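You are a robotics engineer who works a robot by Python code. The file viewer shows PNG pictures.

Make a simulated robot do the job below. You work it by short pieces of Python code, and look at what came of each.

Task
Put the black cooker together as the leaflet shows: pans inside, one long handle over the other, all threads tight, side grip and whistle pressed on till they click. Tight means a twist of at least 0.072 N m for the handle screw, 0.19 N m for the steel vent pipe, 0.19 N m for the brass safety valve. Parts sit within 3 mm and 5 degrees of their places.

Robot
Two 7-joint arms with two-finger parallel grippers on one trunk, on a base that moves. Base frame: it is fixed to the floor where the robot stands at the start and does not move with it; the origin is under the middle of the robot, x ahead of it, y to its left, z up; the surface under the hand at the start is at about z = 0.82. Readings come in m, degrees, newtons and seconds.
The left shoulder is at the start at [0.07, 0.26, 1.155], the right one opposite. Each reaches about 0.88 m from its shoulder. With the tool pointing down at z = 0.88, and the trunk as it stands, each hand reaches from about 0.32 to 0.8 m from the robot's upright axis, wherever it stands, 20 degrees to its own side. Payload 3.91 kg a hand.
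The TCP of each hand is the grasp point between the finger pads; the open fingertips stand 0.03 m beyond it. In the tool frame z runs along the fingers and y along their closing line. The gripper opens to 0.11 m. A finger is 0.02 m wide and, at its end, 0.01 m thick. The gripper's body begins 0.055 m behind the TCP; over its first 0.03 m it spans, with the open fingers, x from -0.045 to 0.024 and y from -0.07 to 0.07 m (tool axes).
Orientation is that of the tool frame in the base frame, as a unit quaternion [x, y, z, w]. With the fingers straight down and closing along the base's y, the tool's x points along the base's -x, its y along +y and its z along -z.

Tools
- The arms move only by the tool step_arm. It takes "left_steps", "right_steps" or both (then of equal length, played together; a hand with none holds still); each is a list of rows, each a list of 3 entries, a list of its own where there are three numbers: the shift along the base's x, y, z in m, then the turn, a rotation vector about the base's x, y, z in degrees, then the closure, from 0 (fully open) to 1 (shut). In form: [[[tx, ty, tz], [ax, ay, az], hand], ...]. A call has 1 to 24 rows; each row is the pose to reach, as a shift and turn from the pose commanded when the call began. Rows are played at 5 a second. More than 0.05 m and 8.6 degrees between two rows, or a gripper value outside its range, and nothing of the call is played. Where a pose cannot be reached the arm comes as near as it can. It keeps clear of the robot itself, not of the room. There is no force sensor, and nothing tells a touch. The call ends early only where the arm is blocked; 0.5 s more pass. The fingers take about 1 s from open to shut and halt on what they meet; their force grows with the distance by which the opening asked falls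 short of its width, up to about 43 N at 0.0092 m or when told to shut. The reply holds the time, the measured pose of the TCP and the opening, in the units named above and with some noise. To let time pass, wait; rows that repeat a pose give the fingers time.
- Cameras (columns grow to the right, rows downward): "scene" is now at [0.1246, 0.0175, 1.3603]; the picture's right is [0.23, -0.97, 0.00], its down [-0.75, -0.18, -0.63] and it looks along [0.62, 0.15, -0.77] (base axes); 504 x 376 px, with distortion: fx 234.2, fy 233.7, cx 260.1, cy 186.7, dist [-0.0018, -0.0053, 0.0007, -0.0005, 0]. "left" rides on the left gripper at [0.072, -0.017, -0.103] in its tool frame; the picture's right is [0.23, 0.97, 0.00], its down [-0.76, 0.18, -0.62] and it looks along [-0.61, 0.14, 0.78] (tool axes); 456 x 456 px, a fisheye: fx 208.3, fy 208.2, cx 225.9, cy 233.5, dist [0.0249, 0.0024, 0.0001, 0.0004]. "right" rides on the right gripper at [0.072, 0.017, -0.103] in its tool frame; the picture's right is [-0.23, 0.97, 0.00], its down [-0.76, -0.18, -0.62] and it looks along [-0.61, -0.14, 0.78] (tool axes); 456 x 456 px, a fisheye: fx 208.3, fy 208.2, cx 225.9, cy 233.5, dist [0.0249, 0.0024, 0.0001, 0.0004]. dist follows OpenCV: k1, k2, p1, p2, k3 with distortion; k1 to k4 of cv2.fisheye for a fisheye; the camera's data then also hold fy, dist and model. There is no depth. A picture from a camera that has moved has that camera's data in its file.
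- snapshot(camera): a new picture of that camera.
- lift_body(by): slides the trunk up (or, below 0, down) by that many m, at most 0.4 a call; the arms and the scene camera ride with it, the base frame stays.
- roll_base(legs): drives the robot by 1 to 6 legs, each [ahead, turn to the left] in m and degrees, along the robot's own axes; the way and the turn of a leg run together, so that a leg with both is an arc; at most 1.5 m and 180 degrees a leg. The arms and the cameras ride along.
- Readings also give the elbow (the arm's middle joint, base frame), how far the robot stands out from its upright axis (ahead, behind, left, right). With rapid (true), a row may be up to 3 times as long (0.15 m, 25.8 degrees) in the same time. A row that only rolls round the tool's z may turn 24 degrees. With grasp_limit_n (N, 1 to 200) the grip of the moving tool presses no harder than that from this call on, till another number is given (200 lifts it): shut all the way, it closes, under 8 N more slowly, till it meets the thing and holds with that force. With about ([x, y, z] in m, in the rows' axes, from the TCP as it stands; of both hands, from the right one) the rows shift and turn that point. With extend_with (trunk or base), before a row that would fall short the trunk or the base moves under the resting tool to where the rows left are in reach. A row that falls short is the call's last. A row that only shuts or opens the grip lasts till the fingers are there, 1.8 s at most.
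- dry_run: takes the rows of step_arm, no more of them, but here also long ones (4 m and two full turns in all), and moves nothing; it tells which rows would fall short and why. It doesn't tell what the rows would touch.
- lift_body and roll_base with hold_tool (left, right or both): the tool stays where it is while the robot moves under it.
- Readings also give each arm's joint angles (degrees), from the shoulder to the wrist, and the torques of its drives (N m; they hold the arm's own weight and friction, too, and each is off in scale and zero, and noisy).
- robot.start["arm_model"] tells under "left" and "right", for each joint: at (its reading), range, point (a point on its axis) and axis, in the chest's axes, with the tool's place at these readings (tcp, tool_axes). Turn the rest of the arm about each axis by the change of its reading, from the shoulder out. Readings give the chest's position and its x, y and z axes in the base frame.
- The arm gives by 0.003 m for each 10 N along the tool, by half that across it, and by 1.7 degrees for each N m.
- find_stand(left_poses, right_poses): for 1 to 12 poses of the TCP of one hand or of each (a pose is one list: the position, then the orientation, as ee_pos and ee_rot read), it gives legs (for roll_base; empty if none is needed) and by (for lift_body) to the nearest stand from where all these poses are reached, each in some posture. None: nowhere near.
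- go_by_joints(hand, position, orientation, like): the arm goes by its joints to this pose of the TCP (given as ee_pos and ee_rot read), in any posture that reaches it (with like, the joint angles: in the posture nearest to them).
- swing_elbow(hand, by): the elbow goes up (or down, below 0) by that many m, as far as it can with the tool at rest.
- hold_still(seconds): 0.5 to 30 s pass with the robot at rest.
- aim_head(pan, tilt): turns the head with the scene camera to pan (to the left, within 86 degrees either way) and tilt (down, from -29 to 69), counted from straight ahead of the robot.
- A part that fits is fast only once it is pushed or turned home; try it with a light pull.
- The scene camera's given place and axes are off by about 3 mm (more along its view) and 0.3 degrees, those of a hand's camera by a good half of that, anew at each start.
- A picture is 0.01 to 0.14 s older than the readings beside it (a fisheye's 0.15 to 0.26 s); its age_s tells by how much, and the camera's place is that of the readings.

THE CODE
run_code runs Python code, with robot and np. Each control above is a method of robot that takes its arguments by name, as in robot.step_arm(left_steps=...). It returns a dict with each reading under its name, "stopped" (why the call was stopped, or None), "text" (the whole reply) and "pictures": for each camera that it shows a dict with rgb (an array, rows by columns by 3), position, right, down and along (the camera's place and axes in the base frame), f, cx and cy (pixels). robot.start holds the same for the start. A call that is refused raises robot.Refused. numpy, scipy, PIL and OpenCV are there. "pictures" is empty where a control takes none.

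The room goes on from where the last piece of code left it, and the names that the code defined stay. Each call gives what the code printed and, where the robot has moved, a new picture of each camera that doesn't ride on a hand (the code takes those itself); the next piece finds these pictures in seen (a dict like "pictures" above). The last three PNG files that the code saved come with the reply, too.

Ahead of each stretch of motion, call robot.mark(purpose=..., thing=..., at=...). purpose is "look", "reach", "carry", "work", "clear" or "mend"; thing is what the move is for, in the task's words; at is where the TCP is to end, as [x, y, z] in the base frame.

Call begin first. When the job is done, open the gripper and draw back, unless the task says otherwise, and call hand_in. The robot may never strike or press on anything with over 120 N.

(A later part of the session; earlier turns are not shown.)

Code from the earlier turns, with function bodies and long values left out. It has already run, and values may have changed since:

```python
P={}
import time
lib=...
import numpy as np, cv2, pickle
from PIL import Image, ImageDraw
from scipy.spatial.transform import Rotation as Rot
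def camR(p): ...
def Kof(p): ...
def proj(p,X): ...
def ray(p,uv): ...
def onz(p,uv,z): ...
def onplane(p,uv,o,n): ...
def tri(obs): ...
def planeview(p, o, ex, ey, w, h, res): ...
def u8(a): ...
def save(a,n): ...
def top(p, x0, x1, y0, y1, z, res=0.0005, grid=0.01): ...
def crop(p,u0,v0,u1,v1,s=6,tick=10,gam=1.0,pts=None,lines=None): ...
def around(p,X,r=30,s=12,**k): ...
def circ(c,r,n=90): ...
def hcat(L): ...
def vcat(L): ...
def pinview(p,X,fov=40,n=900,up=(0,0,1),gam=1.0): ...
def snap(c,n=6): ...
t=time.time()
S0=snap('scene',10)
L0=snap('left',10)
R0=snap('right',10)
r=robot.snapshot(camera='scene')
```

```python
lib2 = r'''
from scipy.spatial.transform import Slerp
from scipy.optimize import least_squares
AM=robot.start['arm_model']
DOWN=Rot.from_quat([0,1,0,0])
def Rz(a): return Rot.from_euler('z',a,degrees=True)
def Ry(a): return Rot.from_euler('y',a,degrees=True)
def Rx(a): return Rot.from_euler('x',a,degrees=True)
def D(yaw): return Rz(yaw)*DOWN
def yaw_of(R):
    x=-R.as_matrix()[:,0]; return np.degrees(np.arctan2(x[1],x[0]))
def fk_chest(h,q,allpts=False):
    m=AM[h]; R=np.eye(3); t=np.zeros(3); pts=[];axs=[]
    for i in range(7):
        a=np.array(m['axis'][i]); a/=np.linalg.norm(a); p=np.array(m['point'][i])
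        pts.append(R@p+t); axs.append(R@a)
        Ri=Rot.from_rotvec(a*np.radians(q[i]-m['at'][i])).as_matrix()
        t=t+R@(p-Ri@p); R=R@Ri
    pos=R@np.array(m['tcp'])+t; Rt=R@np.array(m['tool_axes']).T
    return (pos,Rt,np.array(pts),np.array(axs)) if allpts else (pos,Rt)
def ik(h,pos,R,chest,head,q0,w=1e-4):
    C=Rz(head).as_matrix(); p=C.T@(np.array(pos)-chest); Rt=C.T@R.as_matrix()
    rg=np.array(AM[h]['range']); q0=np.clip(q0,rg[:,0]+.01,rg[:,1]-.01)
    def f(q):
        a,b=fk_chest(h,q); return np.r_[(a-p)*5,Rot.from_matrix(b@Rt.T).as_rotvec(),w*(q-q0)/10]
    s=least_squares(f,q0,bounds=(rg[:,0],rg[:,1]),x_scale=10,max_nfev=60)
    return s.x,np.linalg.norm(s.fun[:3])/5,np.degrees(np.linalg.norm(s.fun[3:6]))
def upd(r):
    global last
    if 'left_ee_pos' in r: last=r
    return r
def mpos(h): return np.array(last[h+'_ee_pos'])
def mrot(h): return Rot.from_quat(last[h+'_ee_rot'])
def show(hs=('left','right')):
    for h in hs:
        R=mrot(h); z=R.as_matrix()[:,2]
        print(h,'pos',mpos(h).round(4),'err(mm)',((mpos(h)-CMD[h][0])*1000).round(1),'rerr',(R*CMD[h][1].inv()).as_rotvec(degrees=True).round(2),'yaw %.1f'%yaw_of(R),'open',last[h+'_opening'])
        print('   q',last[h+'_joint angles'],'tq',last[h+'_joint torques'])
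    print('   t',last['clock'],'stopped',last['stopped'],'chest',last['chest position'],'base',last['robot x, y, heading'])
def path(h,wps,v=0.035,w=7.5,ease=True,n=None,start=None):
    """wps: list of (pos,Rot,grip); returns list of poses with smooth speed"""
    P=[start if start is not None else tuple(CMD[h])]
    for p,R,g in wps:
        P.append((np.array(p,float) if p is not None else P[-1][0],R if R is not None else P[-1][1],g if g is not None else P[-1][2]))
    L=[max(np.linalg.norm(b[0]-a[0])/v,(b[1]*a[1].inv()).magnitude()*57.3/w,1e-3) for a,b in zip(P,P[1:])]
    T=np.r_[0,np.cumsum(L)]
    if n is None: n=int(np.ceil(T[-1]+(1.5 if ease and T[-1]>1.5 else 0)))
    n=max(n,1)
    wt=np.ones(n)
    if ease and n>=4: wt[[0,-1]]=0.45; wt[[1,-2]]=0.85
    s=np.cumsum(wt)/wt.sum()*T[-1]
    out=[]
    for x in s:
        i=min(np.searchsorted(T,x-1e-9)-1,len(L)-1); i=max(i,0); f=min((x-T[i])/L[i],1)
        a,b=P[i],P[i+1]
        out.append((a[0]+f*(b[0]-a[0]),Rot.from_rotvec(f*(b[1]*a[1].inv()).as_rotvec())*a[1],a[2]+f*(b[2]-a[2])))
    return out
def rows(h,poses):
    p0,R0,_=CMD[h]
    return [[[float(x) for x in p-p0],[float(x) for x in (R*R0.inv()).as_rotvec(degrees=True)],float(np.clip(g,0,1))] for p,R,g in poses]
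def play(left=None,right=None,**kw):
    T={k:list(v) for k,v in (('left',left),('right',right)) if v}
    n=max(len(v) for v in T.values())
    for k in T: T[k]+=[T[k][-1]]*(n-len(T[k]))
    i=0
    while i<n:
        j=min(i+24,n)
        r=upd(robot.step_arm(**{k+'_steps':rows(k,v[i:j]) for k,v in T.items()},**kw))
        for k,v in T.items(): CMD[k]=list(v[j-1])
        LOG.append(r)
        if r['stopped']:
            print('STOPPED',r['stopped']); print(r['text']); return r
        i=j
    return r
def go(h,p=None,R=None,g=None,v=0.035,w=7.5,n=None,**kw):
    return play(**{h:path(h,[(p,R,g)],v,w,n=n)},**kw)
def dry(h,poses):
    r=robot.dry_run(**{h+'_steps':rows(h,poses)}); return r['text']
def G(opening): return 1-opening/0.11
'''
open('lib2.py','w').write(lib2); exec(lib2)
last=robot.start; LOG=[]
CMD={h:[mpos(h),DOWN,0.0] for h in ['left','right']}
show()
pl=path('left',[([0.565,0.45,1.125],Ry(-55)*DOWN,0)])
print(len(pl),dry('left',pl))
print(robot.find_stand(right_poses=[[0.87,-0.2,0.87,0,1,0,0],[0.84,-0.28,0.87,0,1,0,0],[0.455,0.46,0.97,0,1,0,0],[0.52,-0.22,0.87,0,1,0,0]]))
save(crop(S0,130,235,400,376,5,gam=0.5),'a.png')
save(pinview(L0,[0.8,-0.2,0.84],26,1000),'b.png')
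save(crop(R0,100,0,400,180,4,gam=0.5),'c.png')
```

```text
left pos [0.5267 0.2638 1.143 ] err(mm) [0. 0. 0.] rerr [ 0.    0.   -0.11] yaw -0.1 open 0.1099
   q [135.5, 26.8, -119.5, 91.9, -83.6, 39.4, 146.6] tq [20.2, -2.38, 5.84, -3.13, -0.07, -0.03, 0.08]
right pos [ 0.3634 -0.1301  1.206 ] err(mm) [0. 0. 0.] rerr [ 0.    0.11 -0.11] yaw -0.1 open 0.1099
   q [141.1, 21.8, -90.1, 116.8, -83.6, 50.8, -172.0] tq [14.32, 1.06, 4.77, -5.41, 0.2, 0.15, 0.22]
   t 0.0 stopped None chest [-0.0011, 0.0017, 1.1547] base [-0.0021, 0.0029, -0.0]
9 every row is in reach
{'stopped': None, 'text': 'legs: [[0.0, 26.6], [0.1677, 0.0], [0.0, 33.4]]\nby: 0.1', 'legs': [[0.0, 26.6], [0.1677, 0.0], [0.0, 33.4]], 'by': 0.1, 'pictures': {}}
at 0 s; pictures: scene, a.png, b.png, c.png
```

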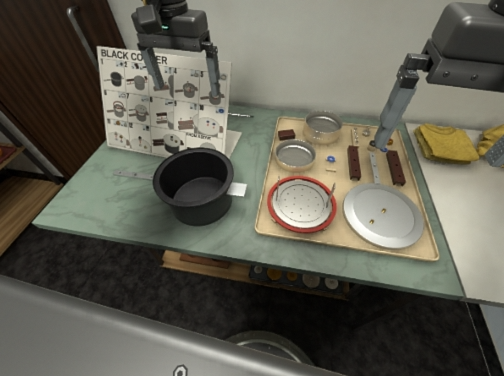

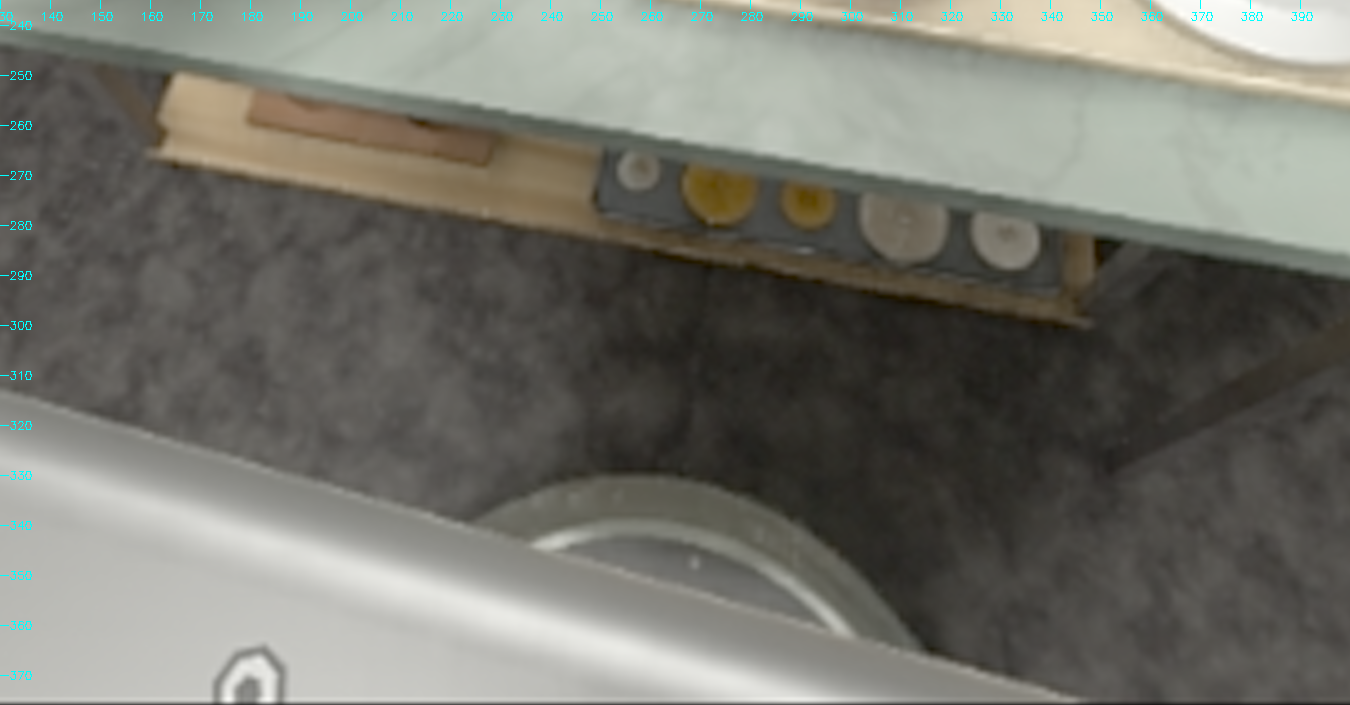

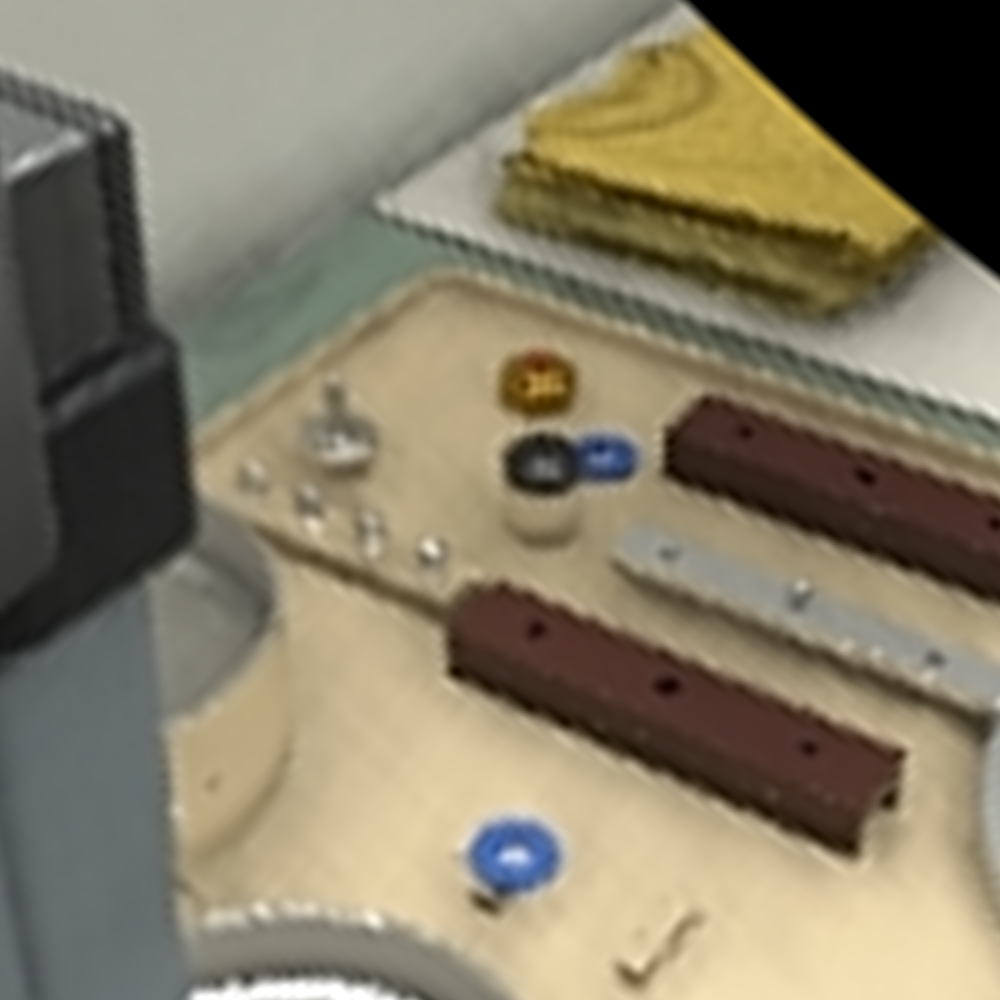

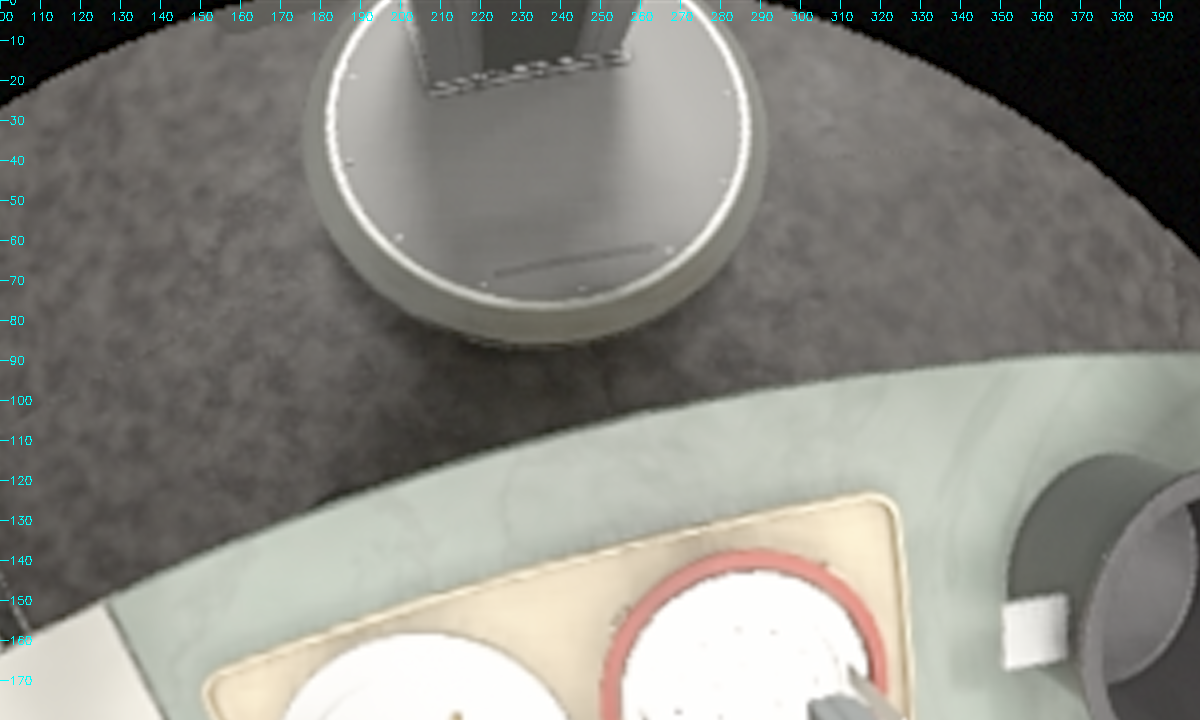

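```python
robot.mark(purpose='look',thing='leaflet',at=[0.565,0.45,1.125])
play(left=pl); show(['left'])
L1=snap('left',10); S1=snap('scene',8)
save(crop(L1,0,0,456,330,3,tick=0)[::-1,::-1],'a.png')
save(crop(S1,90,35,245,170,9),'b.png')
```

```text
left pos [0.5659 0.4504 1.1247] err(mm) [ 0.9  0.4 -0.3] rerr [0.15 0.23 0.21] yaw -0.0 open 0.1099
   q [139.7, 71.1, -122.4, 119.6, -57.4, -19.0, 133.3] tq [13.24, -10.99, 8.69, -1.55, 1.28, -0.64, 0.09]
   t 2.3 stopped None chest [-0.0011, 0.0018, 1.1546] base [-0.0021, 0.0029, -0.0]
at 2 s; pictures: scene, a.png, b.png
```

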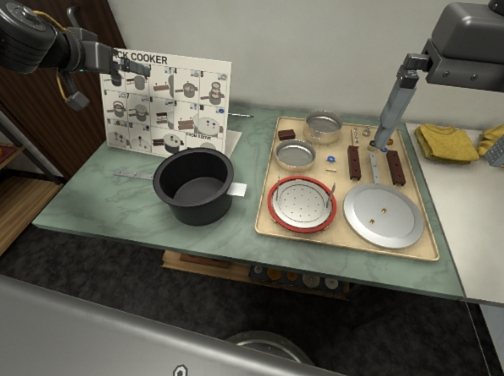

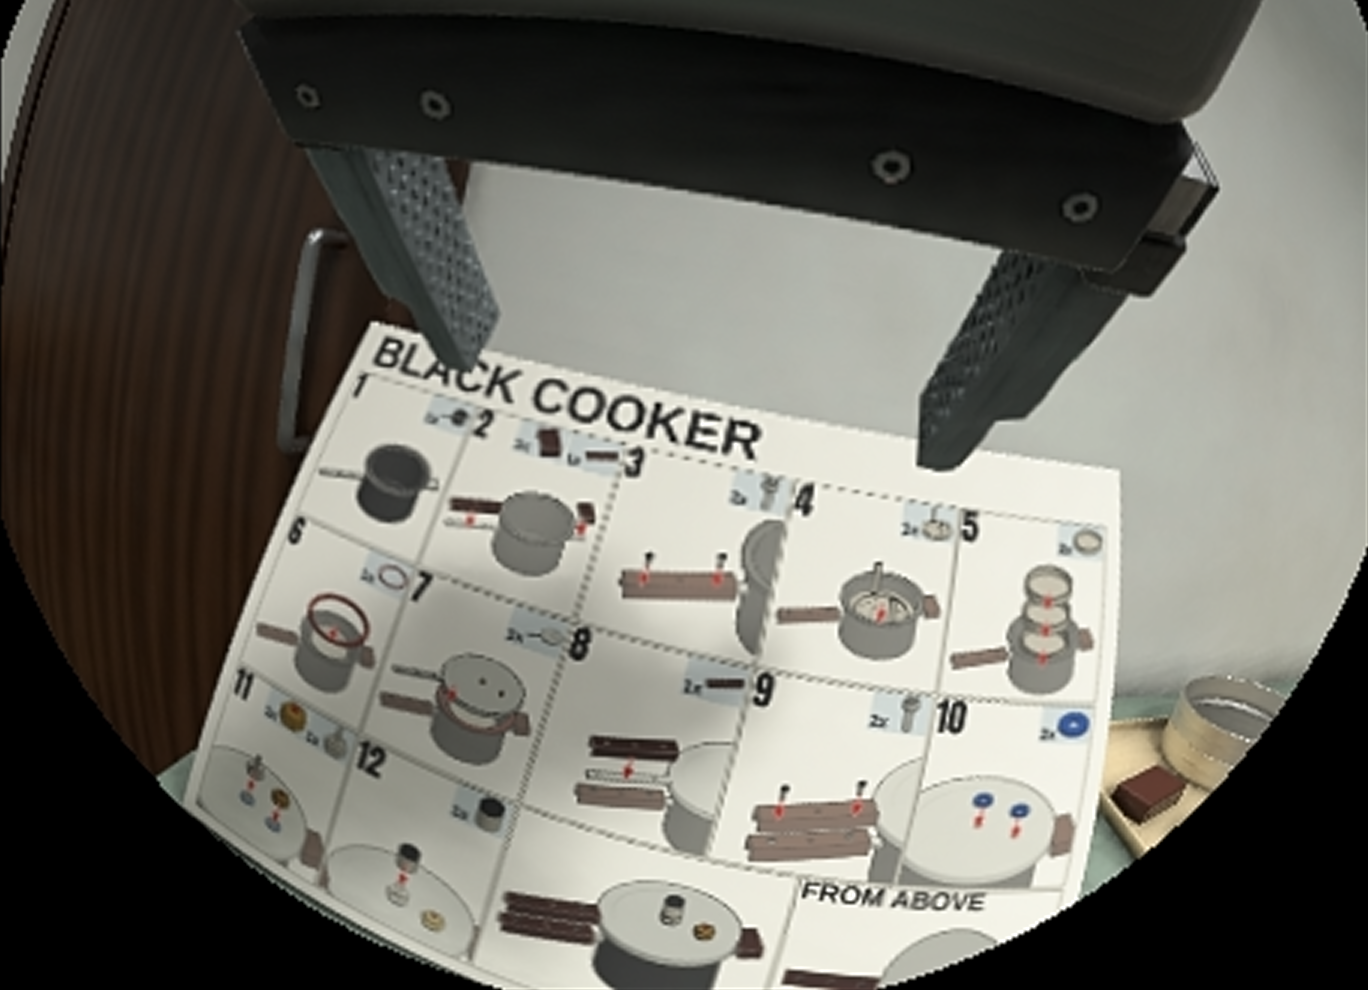

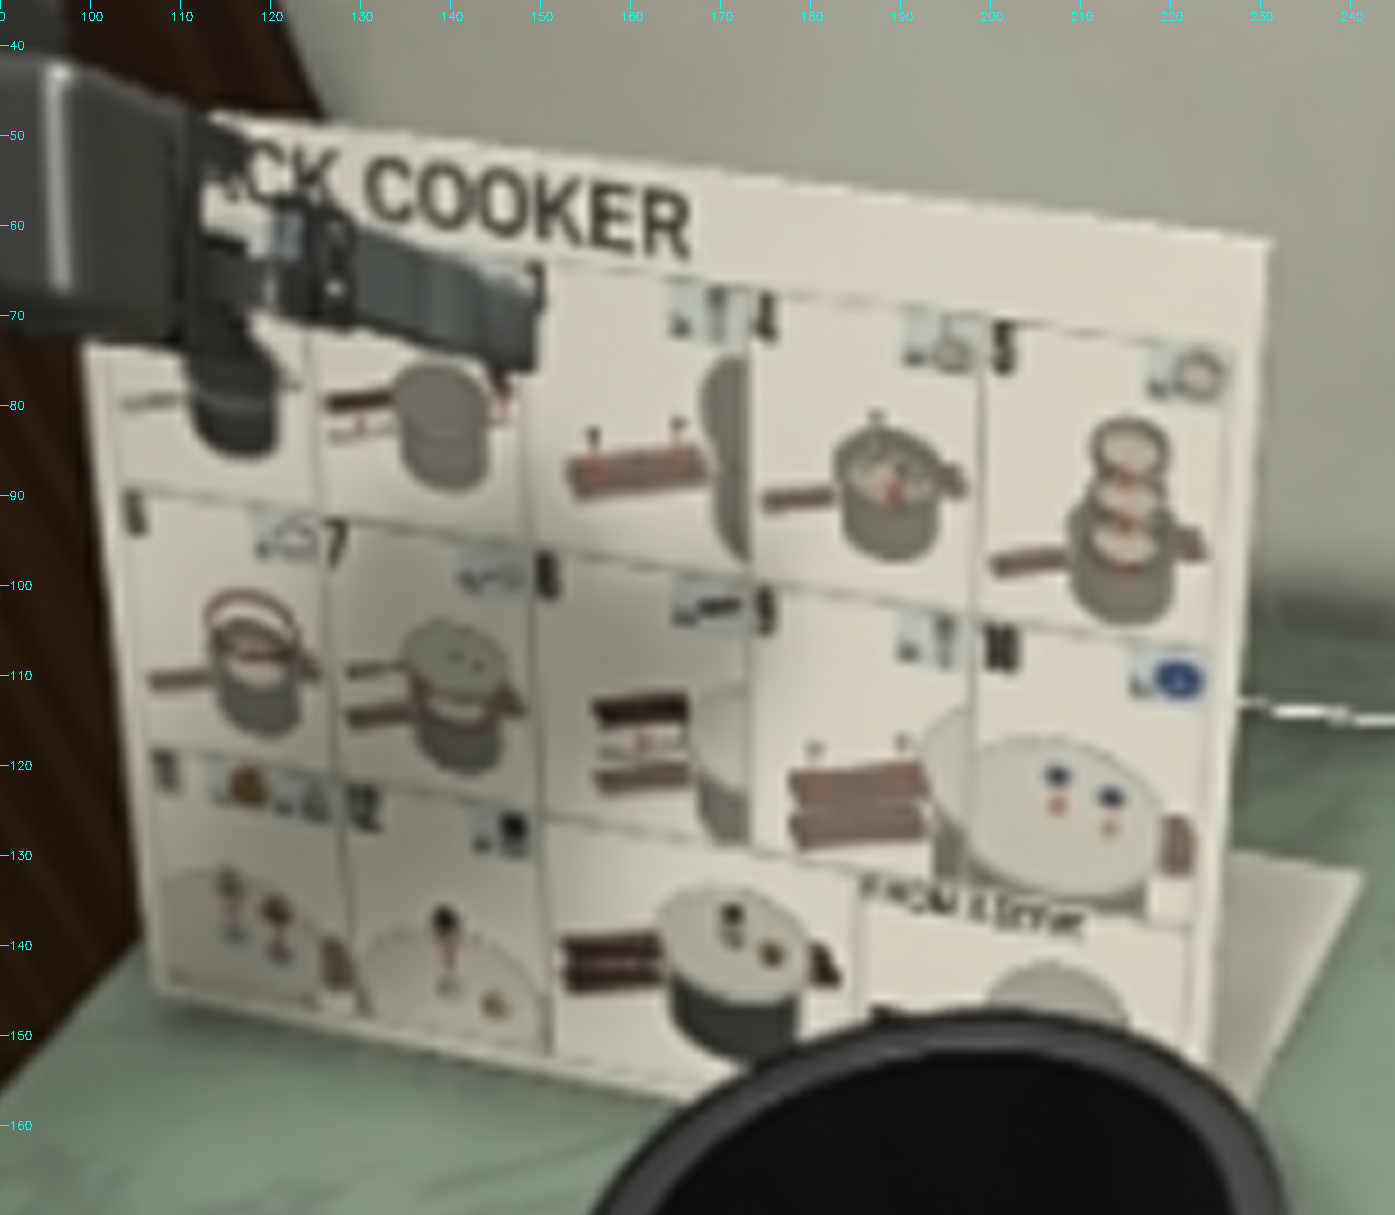

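```python
def inv(x,y): return (456-1/3-x/3, 330-1/3-y/3)
TR,e=tri([(S0,(231,61.5)),(L1,inv(1119,470))]);print(TR,e)
TL,e=tri([(S0,(96,45.7)),(L1,inv(372,321))]);print(TL,e)
BL,e=tri([(S0,(107,145.5)),(L1,inv(185,803))]);print(BL,e)
ex=(TR-TL);W=np.linalg.norm(ex);ex/=W; ey=BL-TL; ey-=ex*(ey@ex);H=np.linalg.norm(ey);ey/=H
print(W,H)
A=planeview(L1,TL,ex,ey,W,H,0.0003); save(A,'a.png')
save(planeview(L1,TL+ex*W*0.38+ey*0.03,ex,ey,W*0.62,0.17,0.00017),'b.png')
save(planeview(L1,TL+ey*0.03,ex,ey,W*0.45,0.25,0.00018),'c.png')
```

```text
[0.73746493 0.24005432 1.09022165] [1.3, 1.93]
[0.76267761 0.67052198 1.08818932] [1.1, 1.35]
[0.59316553 0.65068358 0.84558814] [0.32, 0.6]
0.43121017119505606 0.29524036097892914
at 2 s; pictures: a.png, b.png, c.png
```

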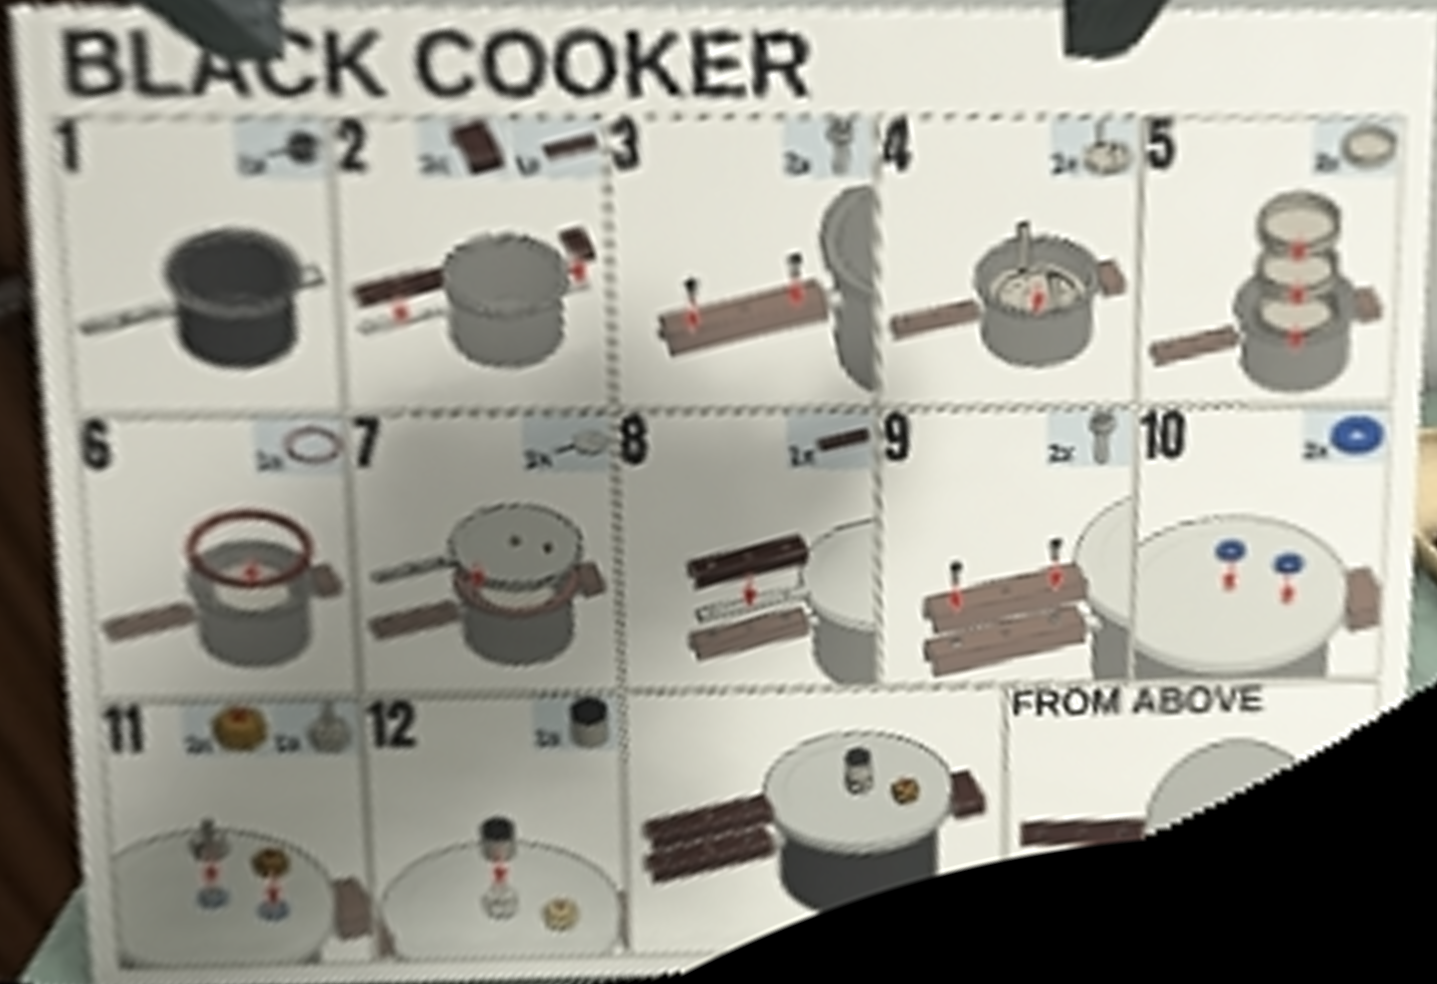

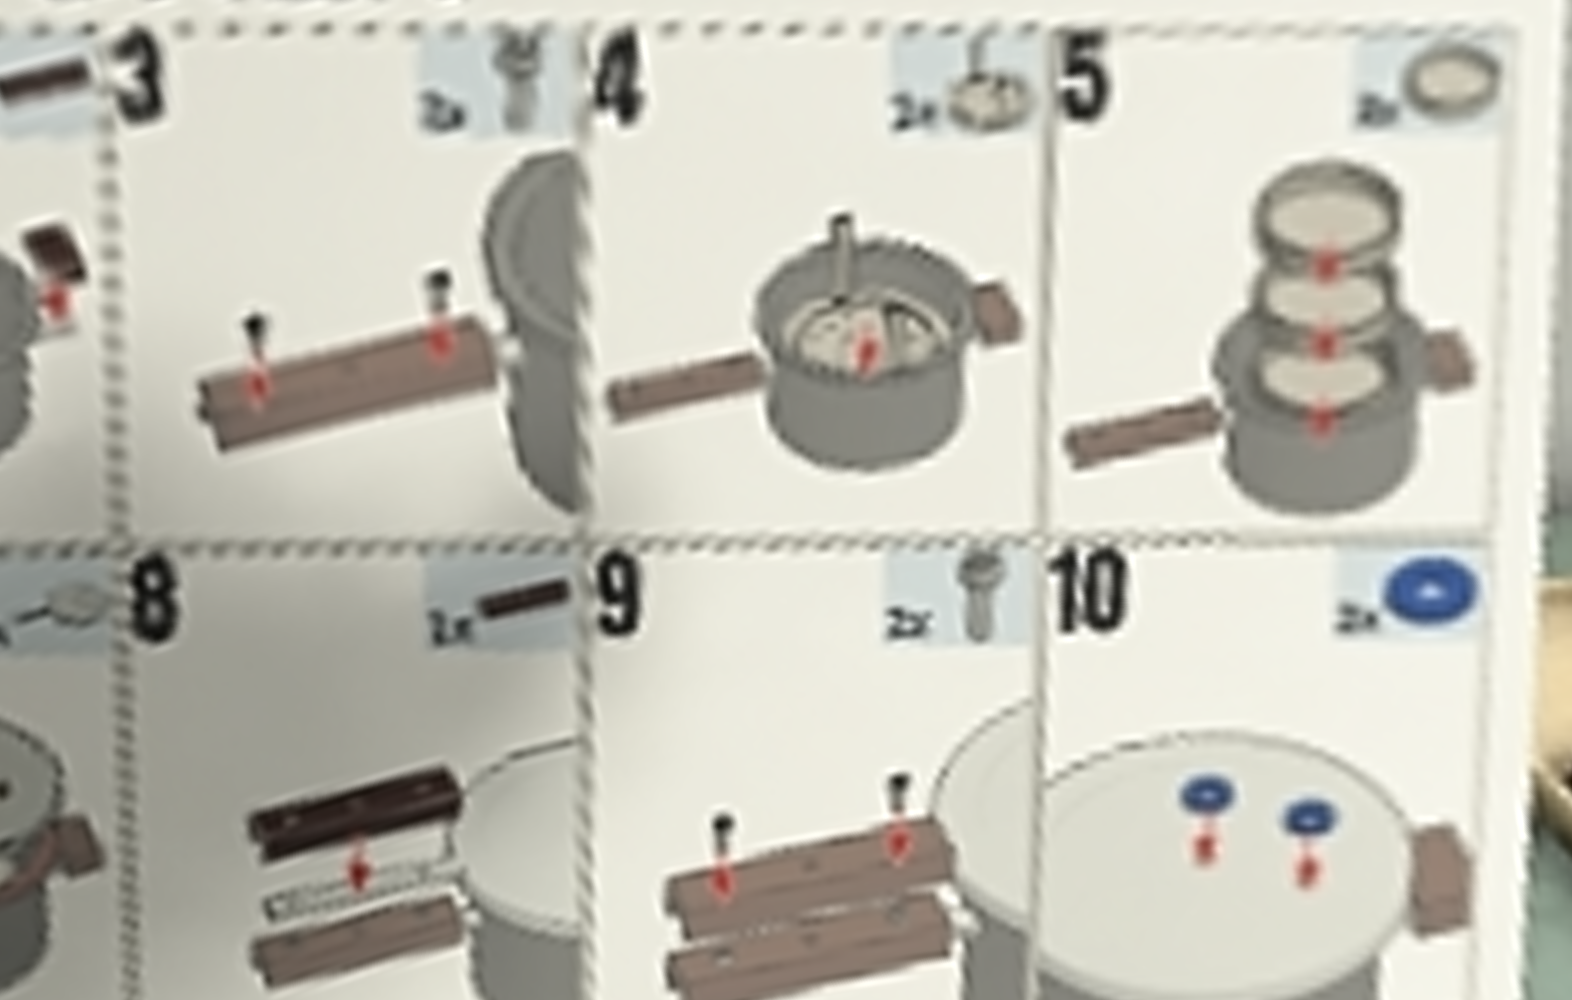

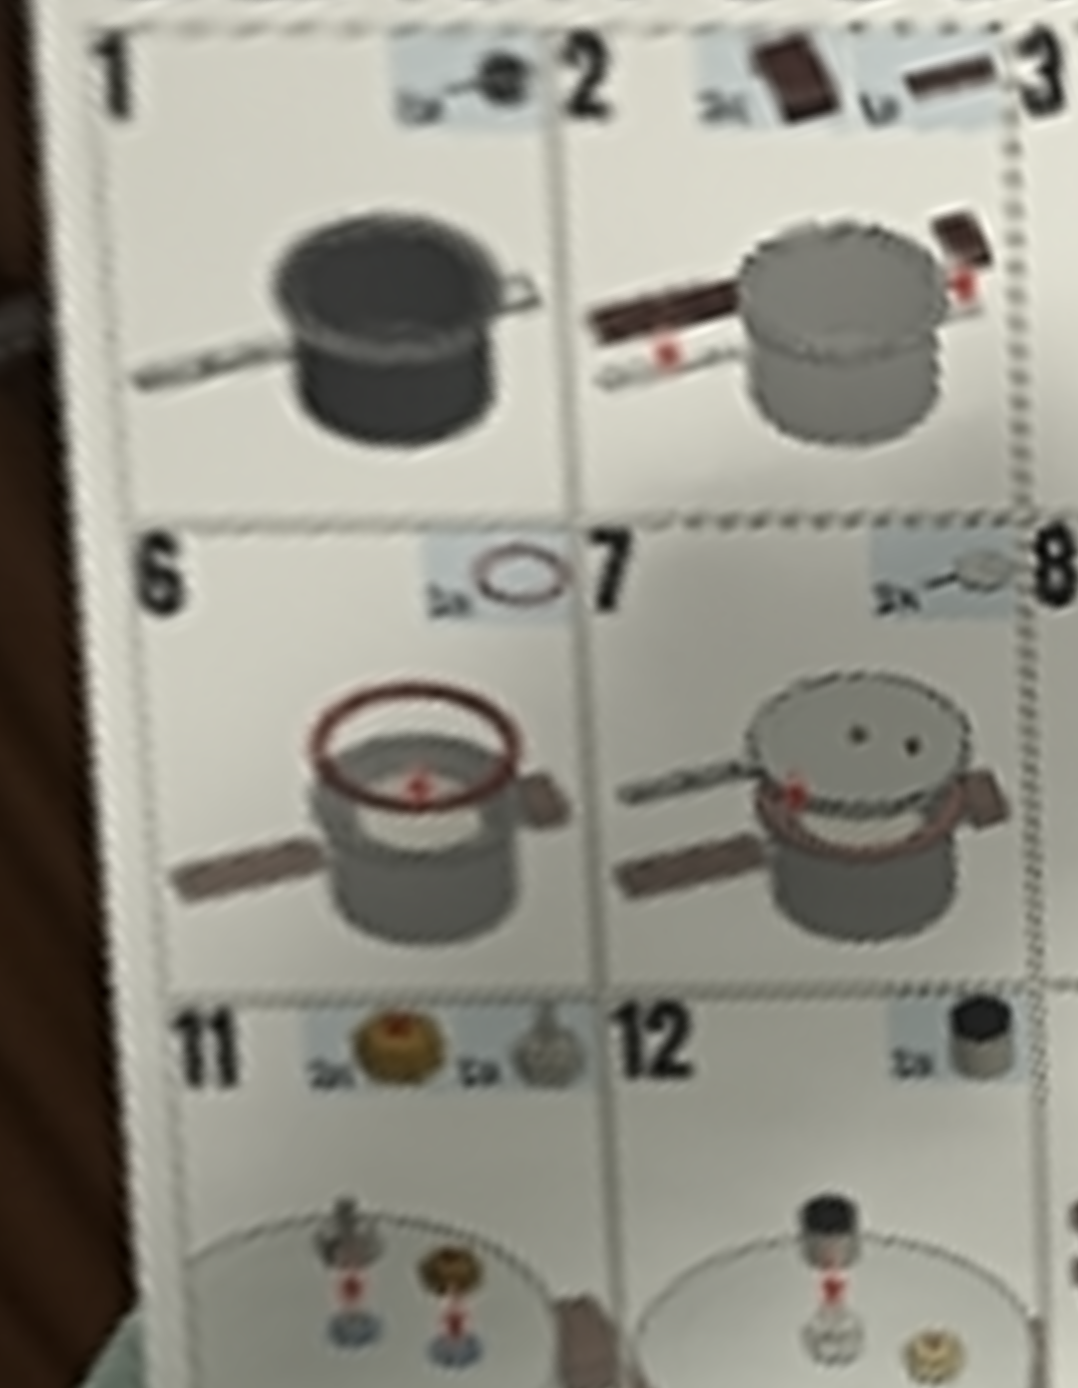

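```python
print('leg foot',onz(S0,(352,329),0.0))
for z in [0.1,0.2,0.3]: print('shelf',z,onz(S0,(349,300),z),onz(S0,(160,266),z),'base front',onz(R0,(237,86),z),'col',onz(R0,(207,23),z),onz(R0,(257,15),z))
print('table edge',onz(S0,(33,222),0.82),onz(S0,(464,295),0.82))
a,b,pts,axs=fk_chest('left',last['left_joint angles'],True); print(a+last['chest position'],mpos('left'),pts[3]+last['chest position'],last['left_elbow'])
T={'vent':[0.87,-0.2,0.87],'valve':[0.84,-0.28,0.87],'screw':[0.85,-0.16,0.87],'pan':[0.84,-0.04,0.89],'grip':[0.8,0.08,0.86],'lid':[0.53,-0.22,0.87],'triv':[0.51,-0.01,0.9],'tang':[0.455,0.46,0.97],'tangH':[0.455,0.46,1.06],'pot':[0.465,0.26,1.0],'potH':[0.465,0.26,1.12],'tab':[0.47,0.14,0.95]}
def ik5(h,pos,chest,head,q0):
    # tool down, yaw free; maximise joint margins
    C=Rz(head).as_matrix(); p=C.T@(np.array(pos)-chest)
    rg=np.array(AM[h]['range'])[:6]; mid=rg.mean(1); half=(rg[:,1]-rg[:,0])/2
    def f(q):
        a,b=fk_chest(h,np.r_[q,0]); return np.r_[(a-p)*50,(b[:,2]-[0,0,-1])*10,0.03*((q-mid)/half)**4]
    s=least_squares(f,np.clip(q0[:6],rg[:,0]+1,rg[:,1]-1),bounds=(rg[:,0],rg[:,1]),x_scale=10,max_nfev=60)
    return s.x,np.linalg.norm(s.fun[:6])/50,np.min(half-abs(s.x-mid))
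t=time.time()
q0=np.array(robot.start['right_joint angles'])
for (bx,by,hd,bz) in [(0.05,0.03,35,1.155),(0.05,0.03,35,1.255),(0.1,0.03,30,1.255),(0.1,0.05,40,1.255),(0.12,0.06,45,1.255),(0.12,0.06,45,1.355),(0.15,0.075,60,1.255)]:
    s=''
    for k,p in T.items():
        q,e,m=ik5('right',p,np.array([bx,by,bz]),hd,q0)
        s+=' %s:%s'%(k,('%d'%m) if e<0.001 else 'X%.0f'%(e*1000))
    print((bx,by,hd,bz),s)
print(time.time()-t)
```

```text
leg foot [ 0.4164573  -0.38787565  0.        ]
shelf 0.1 [ 0.52060489 -0.34481062  0.1       ] [0.4618346  0.65672114 0.1       ] base front [ 0.27335031 -0.0482932   0.1       ] col [-0.11125169 -0.11707945  0.1       ] [-0.10534075  0.13992503  0.1       ]
shelf 0.2 [ 0.48918341 -0.31606265  0.2       ] [0.43507632 0.60600138 0.2       ] base front [ 0.27495972 -0.05368061  0.2       ] col [-0.07781754 -0.11677499  0.2       ] [-0.07239571  0.11896309  0.2       ]
shelf 0.3 [ 0.45776193 -0.28731469  0.3       ] [0.40831804 0.55528162 0.3       ] base front [ 0.27656913 -0.05906801  0.3       ] col [-0.04438339 -0.11647053  0.3       ] [-0.03945068  0.09800115  0.3       ]
table edge [0.29897856 0.68109786 0.82      ] [ 0.3611174  -0.38255935  0.82      ]
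[0.56435084 0.45150178 1.12570396] [0.5659 0.4504 1.1247] [0.17661131 0.61143817 1.25635756] [0.1791, 0.6106, 1.255]
(0.05, 0.03, 35, 1.155)  vent:11 valve:9 screw:12 pan:12 grip:15 lid:X17 triv:1 tang:X17 tangH:X21 pot:23 potH:21 tab:14
(0.05, 0.03, 35, 1.255)  vent:20 valve:18 screw:17 pan:17 grip:16 lid:12 triv:9 tang:X18 tangH:X17 pot:22 potH:23 tab:18
(0.1, 0.03, 30, 1.255)  vent:18 valve:18 screw:18 pan:17 grip:17 lid:5 triv:5 tang:X41 tangH:X40 pot:18 potH:20 tab:17
(0.1, 0.05, 40, 1.255)  vent:18 valve:17 screw:18 pan:17 grip:19 lid:4 triv:X13 tang:4 tangH:4 pot:23 potH:24 tab:4
(0.12, 0.06, 45, 1.255)  vent:18 valve:24 screw:17 pan:15 grip:19 lid:3 triv:X39 tang:12 tangH:12 pot:15 potH:15 tab:X9
(0.12, 0.06, 45, 1.355)  vent:31 valve:41 screw:35 pan:27 grip:24 lid:18 triv:5 tang:11 tangH:12 pot:21 potH:15 tab:8
(0.15, 0.075, 60, 1.255)  vent:40 valve:37 screw:33 pan:23 grip:18 lid:0 triv:X73 tang:21 tangH:22 pot:X9 potH:X10 tab:X73
6.064927577972412
at 2 s; pictures: none, as the robot has not moved
```

```python
def ik5m(h,p,ch,hd,seeds):
    best=None
    for q0 in seeds:
        q,e,m=ik5(h,p,ch,hd,np.array(q0,float))
        sc=m if e<0.001 else -e*1000
        if best is None or sc>best[0]: best=(sc,q)
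    return best
seeds=[[141,22,-90,117,-80,50],[100,10,-70,70,-60,60],[110,60,-60,90,-60,70]]
t=time.time()
TL_={'Lhandle':[0.455,0.43,0.95],'Lrim':[0.38,0.28,0.94]}
for (bx,by,hd,bz) in [(0.08,0.08,38,1.33),(0.05,0.05,42,1.33),(0.05,0.05,48,1.33),(0.08,0.05,45,1.33),(0.1,0.05,45,1.4),(0.08,0.12,35,1.33),(0.1,0.15,30,1.33),(0.12,0.2,20,1.33),(0.05,0.02,50,1.33),(0.06,0.10,42,1.3)]:
    s=''
    for k,p in T.items():
        sc,q=ik5m('right',p,np.array([bx,by,bz]),hd,seeds[:2]); s+=' %s:%d'%(k,sc)
    for k,p in TL_.items():
        sc,q=ik5m('left',p,np.array([bx,by,bz]),hd,seeds[:2]); s+=' %s:%d'%(k,sc)
    print((bx,by,hd,bz),s)
print(time.time()-t)
for k,p in T.items():
    sc,q=ik5m('right',p,np.array([0.08,0.08,1.33]),42,seeds); print(k,round(sc),q.round(0))
```

```text
(0.08, 0.08, 38, 1.33)  vent:28 valve:27 screw:24 pan:21 grip:22 lid:20 triv:9 tang:7 tangH:8 pot:21 potH:21 tab:11 Lhandle:20 Lrim:13
(0.05, 0.05, 42, 1.33)  vent:21 valve:32 screw:28 pan:21 grip:22 lid:22 triv:12 tang:8 tangH:10 pot:21 potH:22 tab:16 Lhandle:17 Lrim:11
(0.05, 0.05, 48, 1.33)  vent:30 valve:33 screw:26 pan:22 grip:23 lid:21 triv:9 tang:18 tangH:19 pot:20 potH:19 tab:10 Lhandle:8 Lrim:6
(0.08, 0.05, 45, 1.33)  vent:26 valve:31 screw:26 pan:22 grip:23 lid:17 triv:6 tang:12 tangH:13 pot:21 potH:19 tab:10 Lhandle:18 Lrim:11
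(0.1, 0.05, 45, 1.4)  vent:37 valve:44 screw:35 pan:28 grip:26 lid:26 triv:17 tang:9 tangH:11 pot:20 potH:20 tab:18 Lhandle:19 Lrim:13
(0.08, 0.12, 35, 1.33)  vent:22 valve:25 screw:29 pan:21 grip:22 lid:23 triv:9 tang:9 tangH:10 pot:21 potH:16 tab:8 Lhandle:20 Lrim:10
(0.1, 0.15, 30, 1.33)  vent:21 valve:26 screw:24 pan:21 grip:22 lid:24 triv:8 tang:6 tangH:7 pot:19 potH:13 tab:6 Lhandle:21 Lrim:9
(0.12, 0.2, 20, 1.33)  vent:0 valve:1 screw:24 pan:20 grip:21 lid:29 triv:10 tang:0 tangH:1 pot:17 potH:11 tab:6 Lhandle:20 Lrim:8
(0.05, 0.02, 50, 1.33)  vent:29 valve:33 screw:28 pan:22 grip:23 lid:19 triv:10 tang:16 tangH:17 pot:20 potH:21 tab:13 Lhandle:5 Lrim:7
(0.06, 0.1, 42, 1.3)  vent:28 valve:26 screw:22 pan:20 grip:21 lid:20 triv:4 tang:17 tangH:18 pot:18 potH:14 tab:4 Lhandle:15 Lrim:6
20.876431226730347
vent 27 [  65.   64. -104.   40.  -57.   19.]
valve 30 [ 57.  73. -98.  44. -54.  20.]
screw 26 [  66.   67. -100.   54.  -58.   11.]
pan 22 [  74.   60. -104.   63.  -62.    5.]
grip 23 [  73.   47. -104.   65.  -61.    0.]
lid 20 [ 29.  96. -99. 124. -23. -26.]
triv 7 [  70.   62. -115.  137.  -65.  -36.]
tang 13 [  91.  -10. -116.   69.  -66.   10.]
tangH 14 [ 104.   -9. -117.   76.  -64.   20.]
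pot 21 [  99.   14. -119.  121.  -63.   -5.]
potH 17 [ 117.   16. -115.  127.  -61.   11.]
tab 8 [  90.   28. -124.  136.  -65.  -23.]
at 2 s; pictures: none, as the robot has not moved
```

```python
save(hcat([pinview(L0,[0.6,1.0,0.7],70,700,gam=0.6),crop(S1,0,0,130,280,2.5,tick=20,gam=0.6)]),'a.png')
save(crop(L1,0,0,456,456,2.5,tick=20,gam=0.6),'b.png')
save(hcat([crop(L0,150,20,380,180,6,tick=10,gam=0.8)]),'c.png')
```

```text
at 2 s; pictures: a.png, b.png, c.png
```

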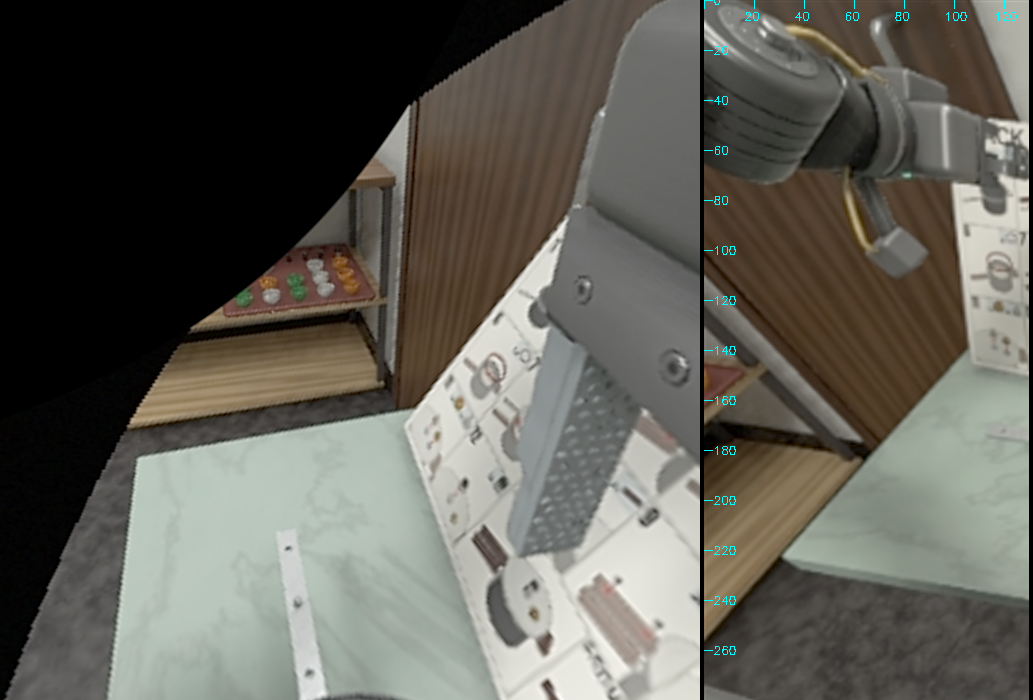

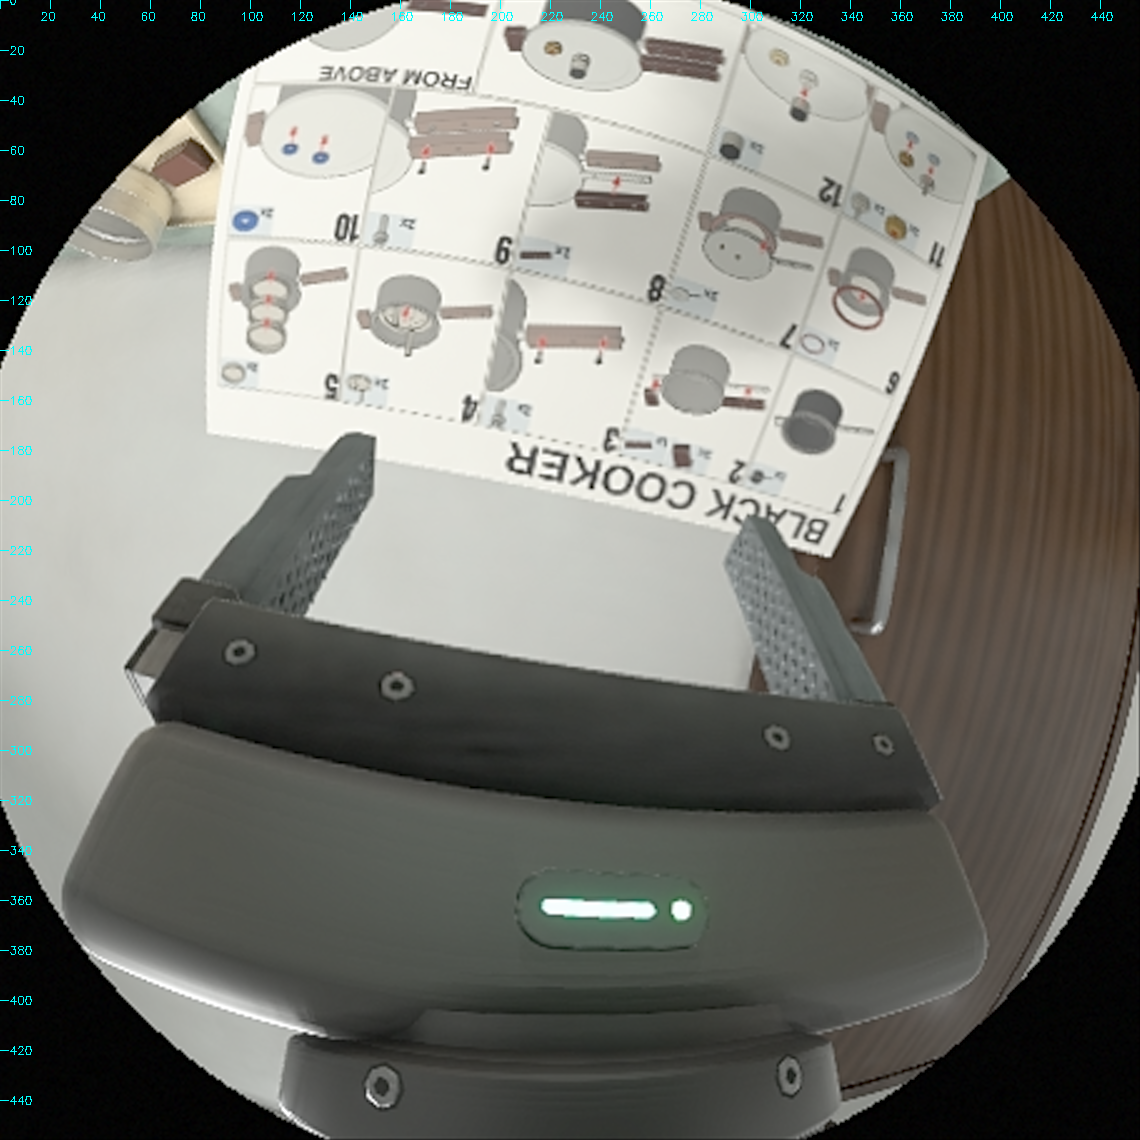

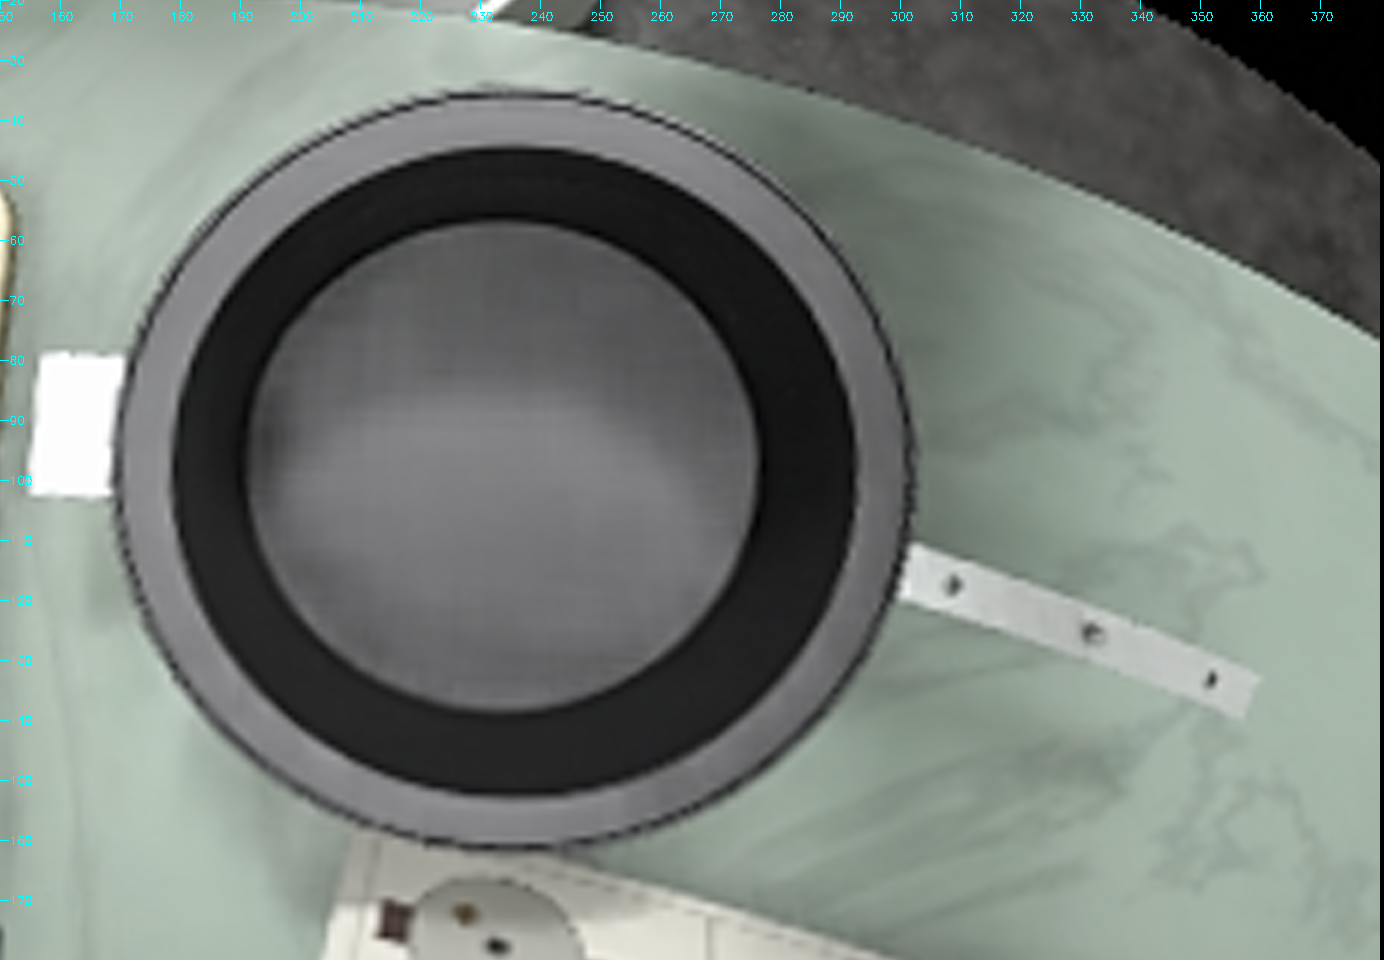

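```python
robot.mark(purpose='reach',thing='side grip',at=[0.79,0.08,0.95])
def rebase(before):
    # carry the commanded poses along with the chest
    C0=np.array(before['chest axes']).T; C1=np.array(last['chest axes']).T
    dR=Rot.from_matrix(C1@C0.T)
    for h in CMD:
        CMD[h][0]=dR.apply(CMD[h][0]-np.array(before['chest position']))+np.array(last['chest position']); CMD[h][1]=dR*CMD[h][1]
b=last; upd(robot.lift_body(by=0.21)); rebase(b); show()
b=last; upd(robot.roll_base(legs=[[0.095,46]])); rebase(b); show()
upd(robot.aim_head(pan=-32,tilt=58)); print(last['text'])
S2=snap('scene',6);L2=snap('left',4);R2=snap('right',6)
save(crop(S2,0,0,504,376,3,tick=20),'a.png'); save(crop(R2,0,0,456,300,3,tick=20),'b.png')
```

```text
left pos [0.5663 0.4502 1.3342] err(mm) [-0.7  1.4  2.9] rerr [0.16 0.21 0.21] yaw -0.0 open 0.1099
   q [140.2, 71.1, -122.8, 119.5, -57.3, -18.8, 133.3] tq [13.69, -11.8, 8.51, -2.07, 1.15, -0.53, 0.15]
right pos [ 0.365  -0.1296  1.4154] err(mm) [-0.4  1.7  2.9] rerr [ 0.01  0.21 -0.11] yaw -0.1 open 0.1099
   q [141.3, 21.7, -90.1, 116.5, -83.8, 51.0, -172.3] tq [14.73, 0.55, 4.49, -5.67, 0.09, 0.26, 0.18]
   t 5.4 stopped None chest [0.0009, 0.0006, 1.3612] base [-0.0021, 0.0029, -0.0]
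left pos [0.1508 0.7537 1.3353] err(mm) [-1.5 -0.2  3.1] rerr [-0.01  0.22  0.14] yaw 46.1 open 0.1099
   q [140.2, 71.1, -122.6, 119.6, -57.5, -18.8, 133.5] tq [13.43, -11.59, 8.15, -1.82, 1.14, -0.67, 0.13]
right pos [0.4303 0.2092 1.4162] err(mm) [-1.9  2.   3.5] rerr [ 0.    0.15 -0.01] yaw 46.3 open 0.1099
   q [141.4, 21.7, -90.1, 116.5, -83.9, 51.1, -172.4] tq [14.18, 1.17, 4.76, -5.34, 0.23, 0.16, 0.25]
   t 8.1 stopped None chest [0.0849, 0.035, 1.3611] base [0.0865, 0.0341, 46.4]
clock: 9.6
left_ee_pos: [0.1517, 0.7555, 1.3348]
left_ee_rot: [-0.348, 0.816, 0.182, 0.424]
left_opening: 0.1099
left_joint angles: [140.2, 71.1, -122.6, 119.6, -57.5, -18.8, 133.4]
left_joint torques: [13.06, -11.14, 8.5, -1.59, 1.28, -0.62, 0.08]
left_elbow: [-0.2326, 0.5834, 1.4645]
right_ee_pos: [0.4295, 0.21, 1.4163]
right_ee_rot: [-0.393, 0.92, 0.0, -0.001]
right_opening: 0.1099
right_joint angles: [141.4, 21.7, -90.1, 116.4, -83.9, 51.1, -172.4]
right_joint torques: [14.21, 0.84, 4.67, -5.59, 0.18, 0.19, 0.23]
right_elbow: [0.5572, -0.0058, 1.6465]
trunk travel left (down, up): [-0.873, 0.067]
robot x, y, heading: [0.0865, 0.034, 46.4]
stands out: [0.596, 0.284, 0.687, 0.428]
chest position: [0.0849, 0.0364, 1.3625]
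chest axes: [[0.6914, 0.7224, -0.0002], [-0.7224, 0.6914, -0.0003], [0.0, 0.0004, 1.0]]
head pan, tilt: [-32.1, 58.0]
at 10 s; pictures: scene, a.png, b.png
```

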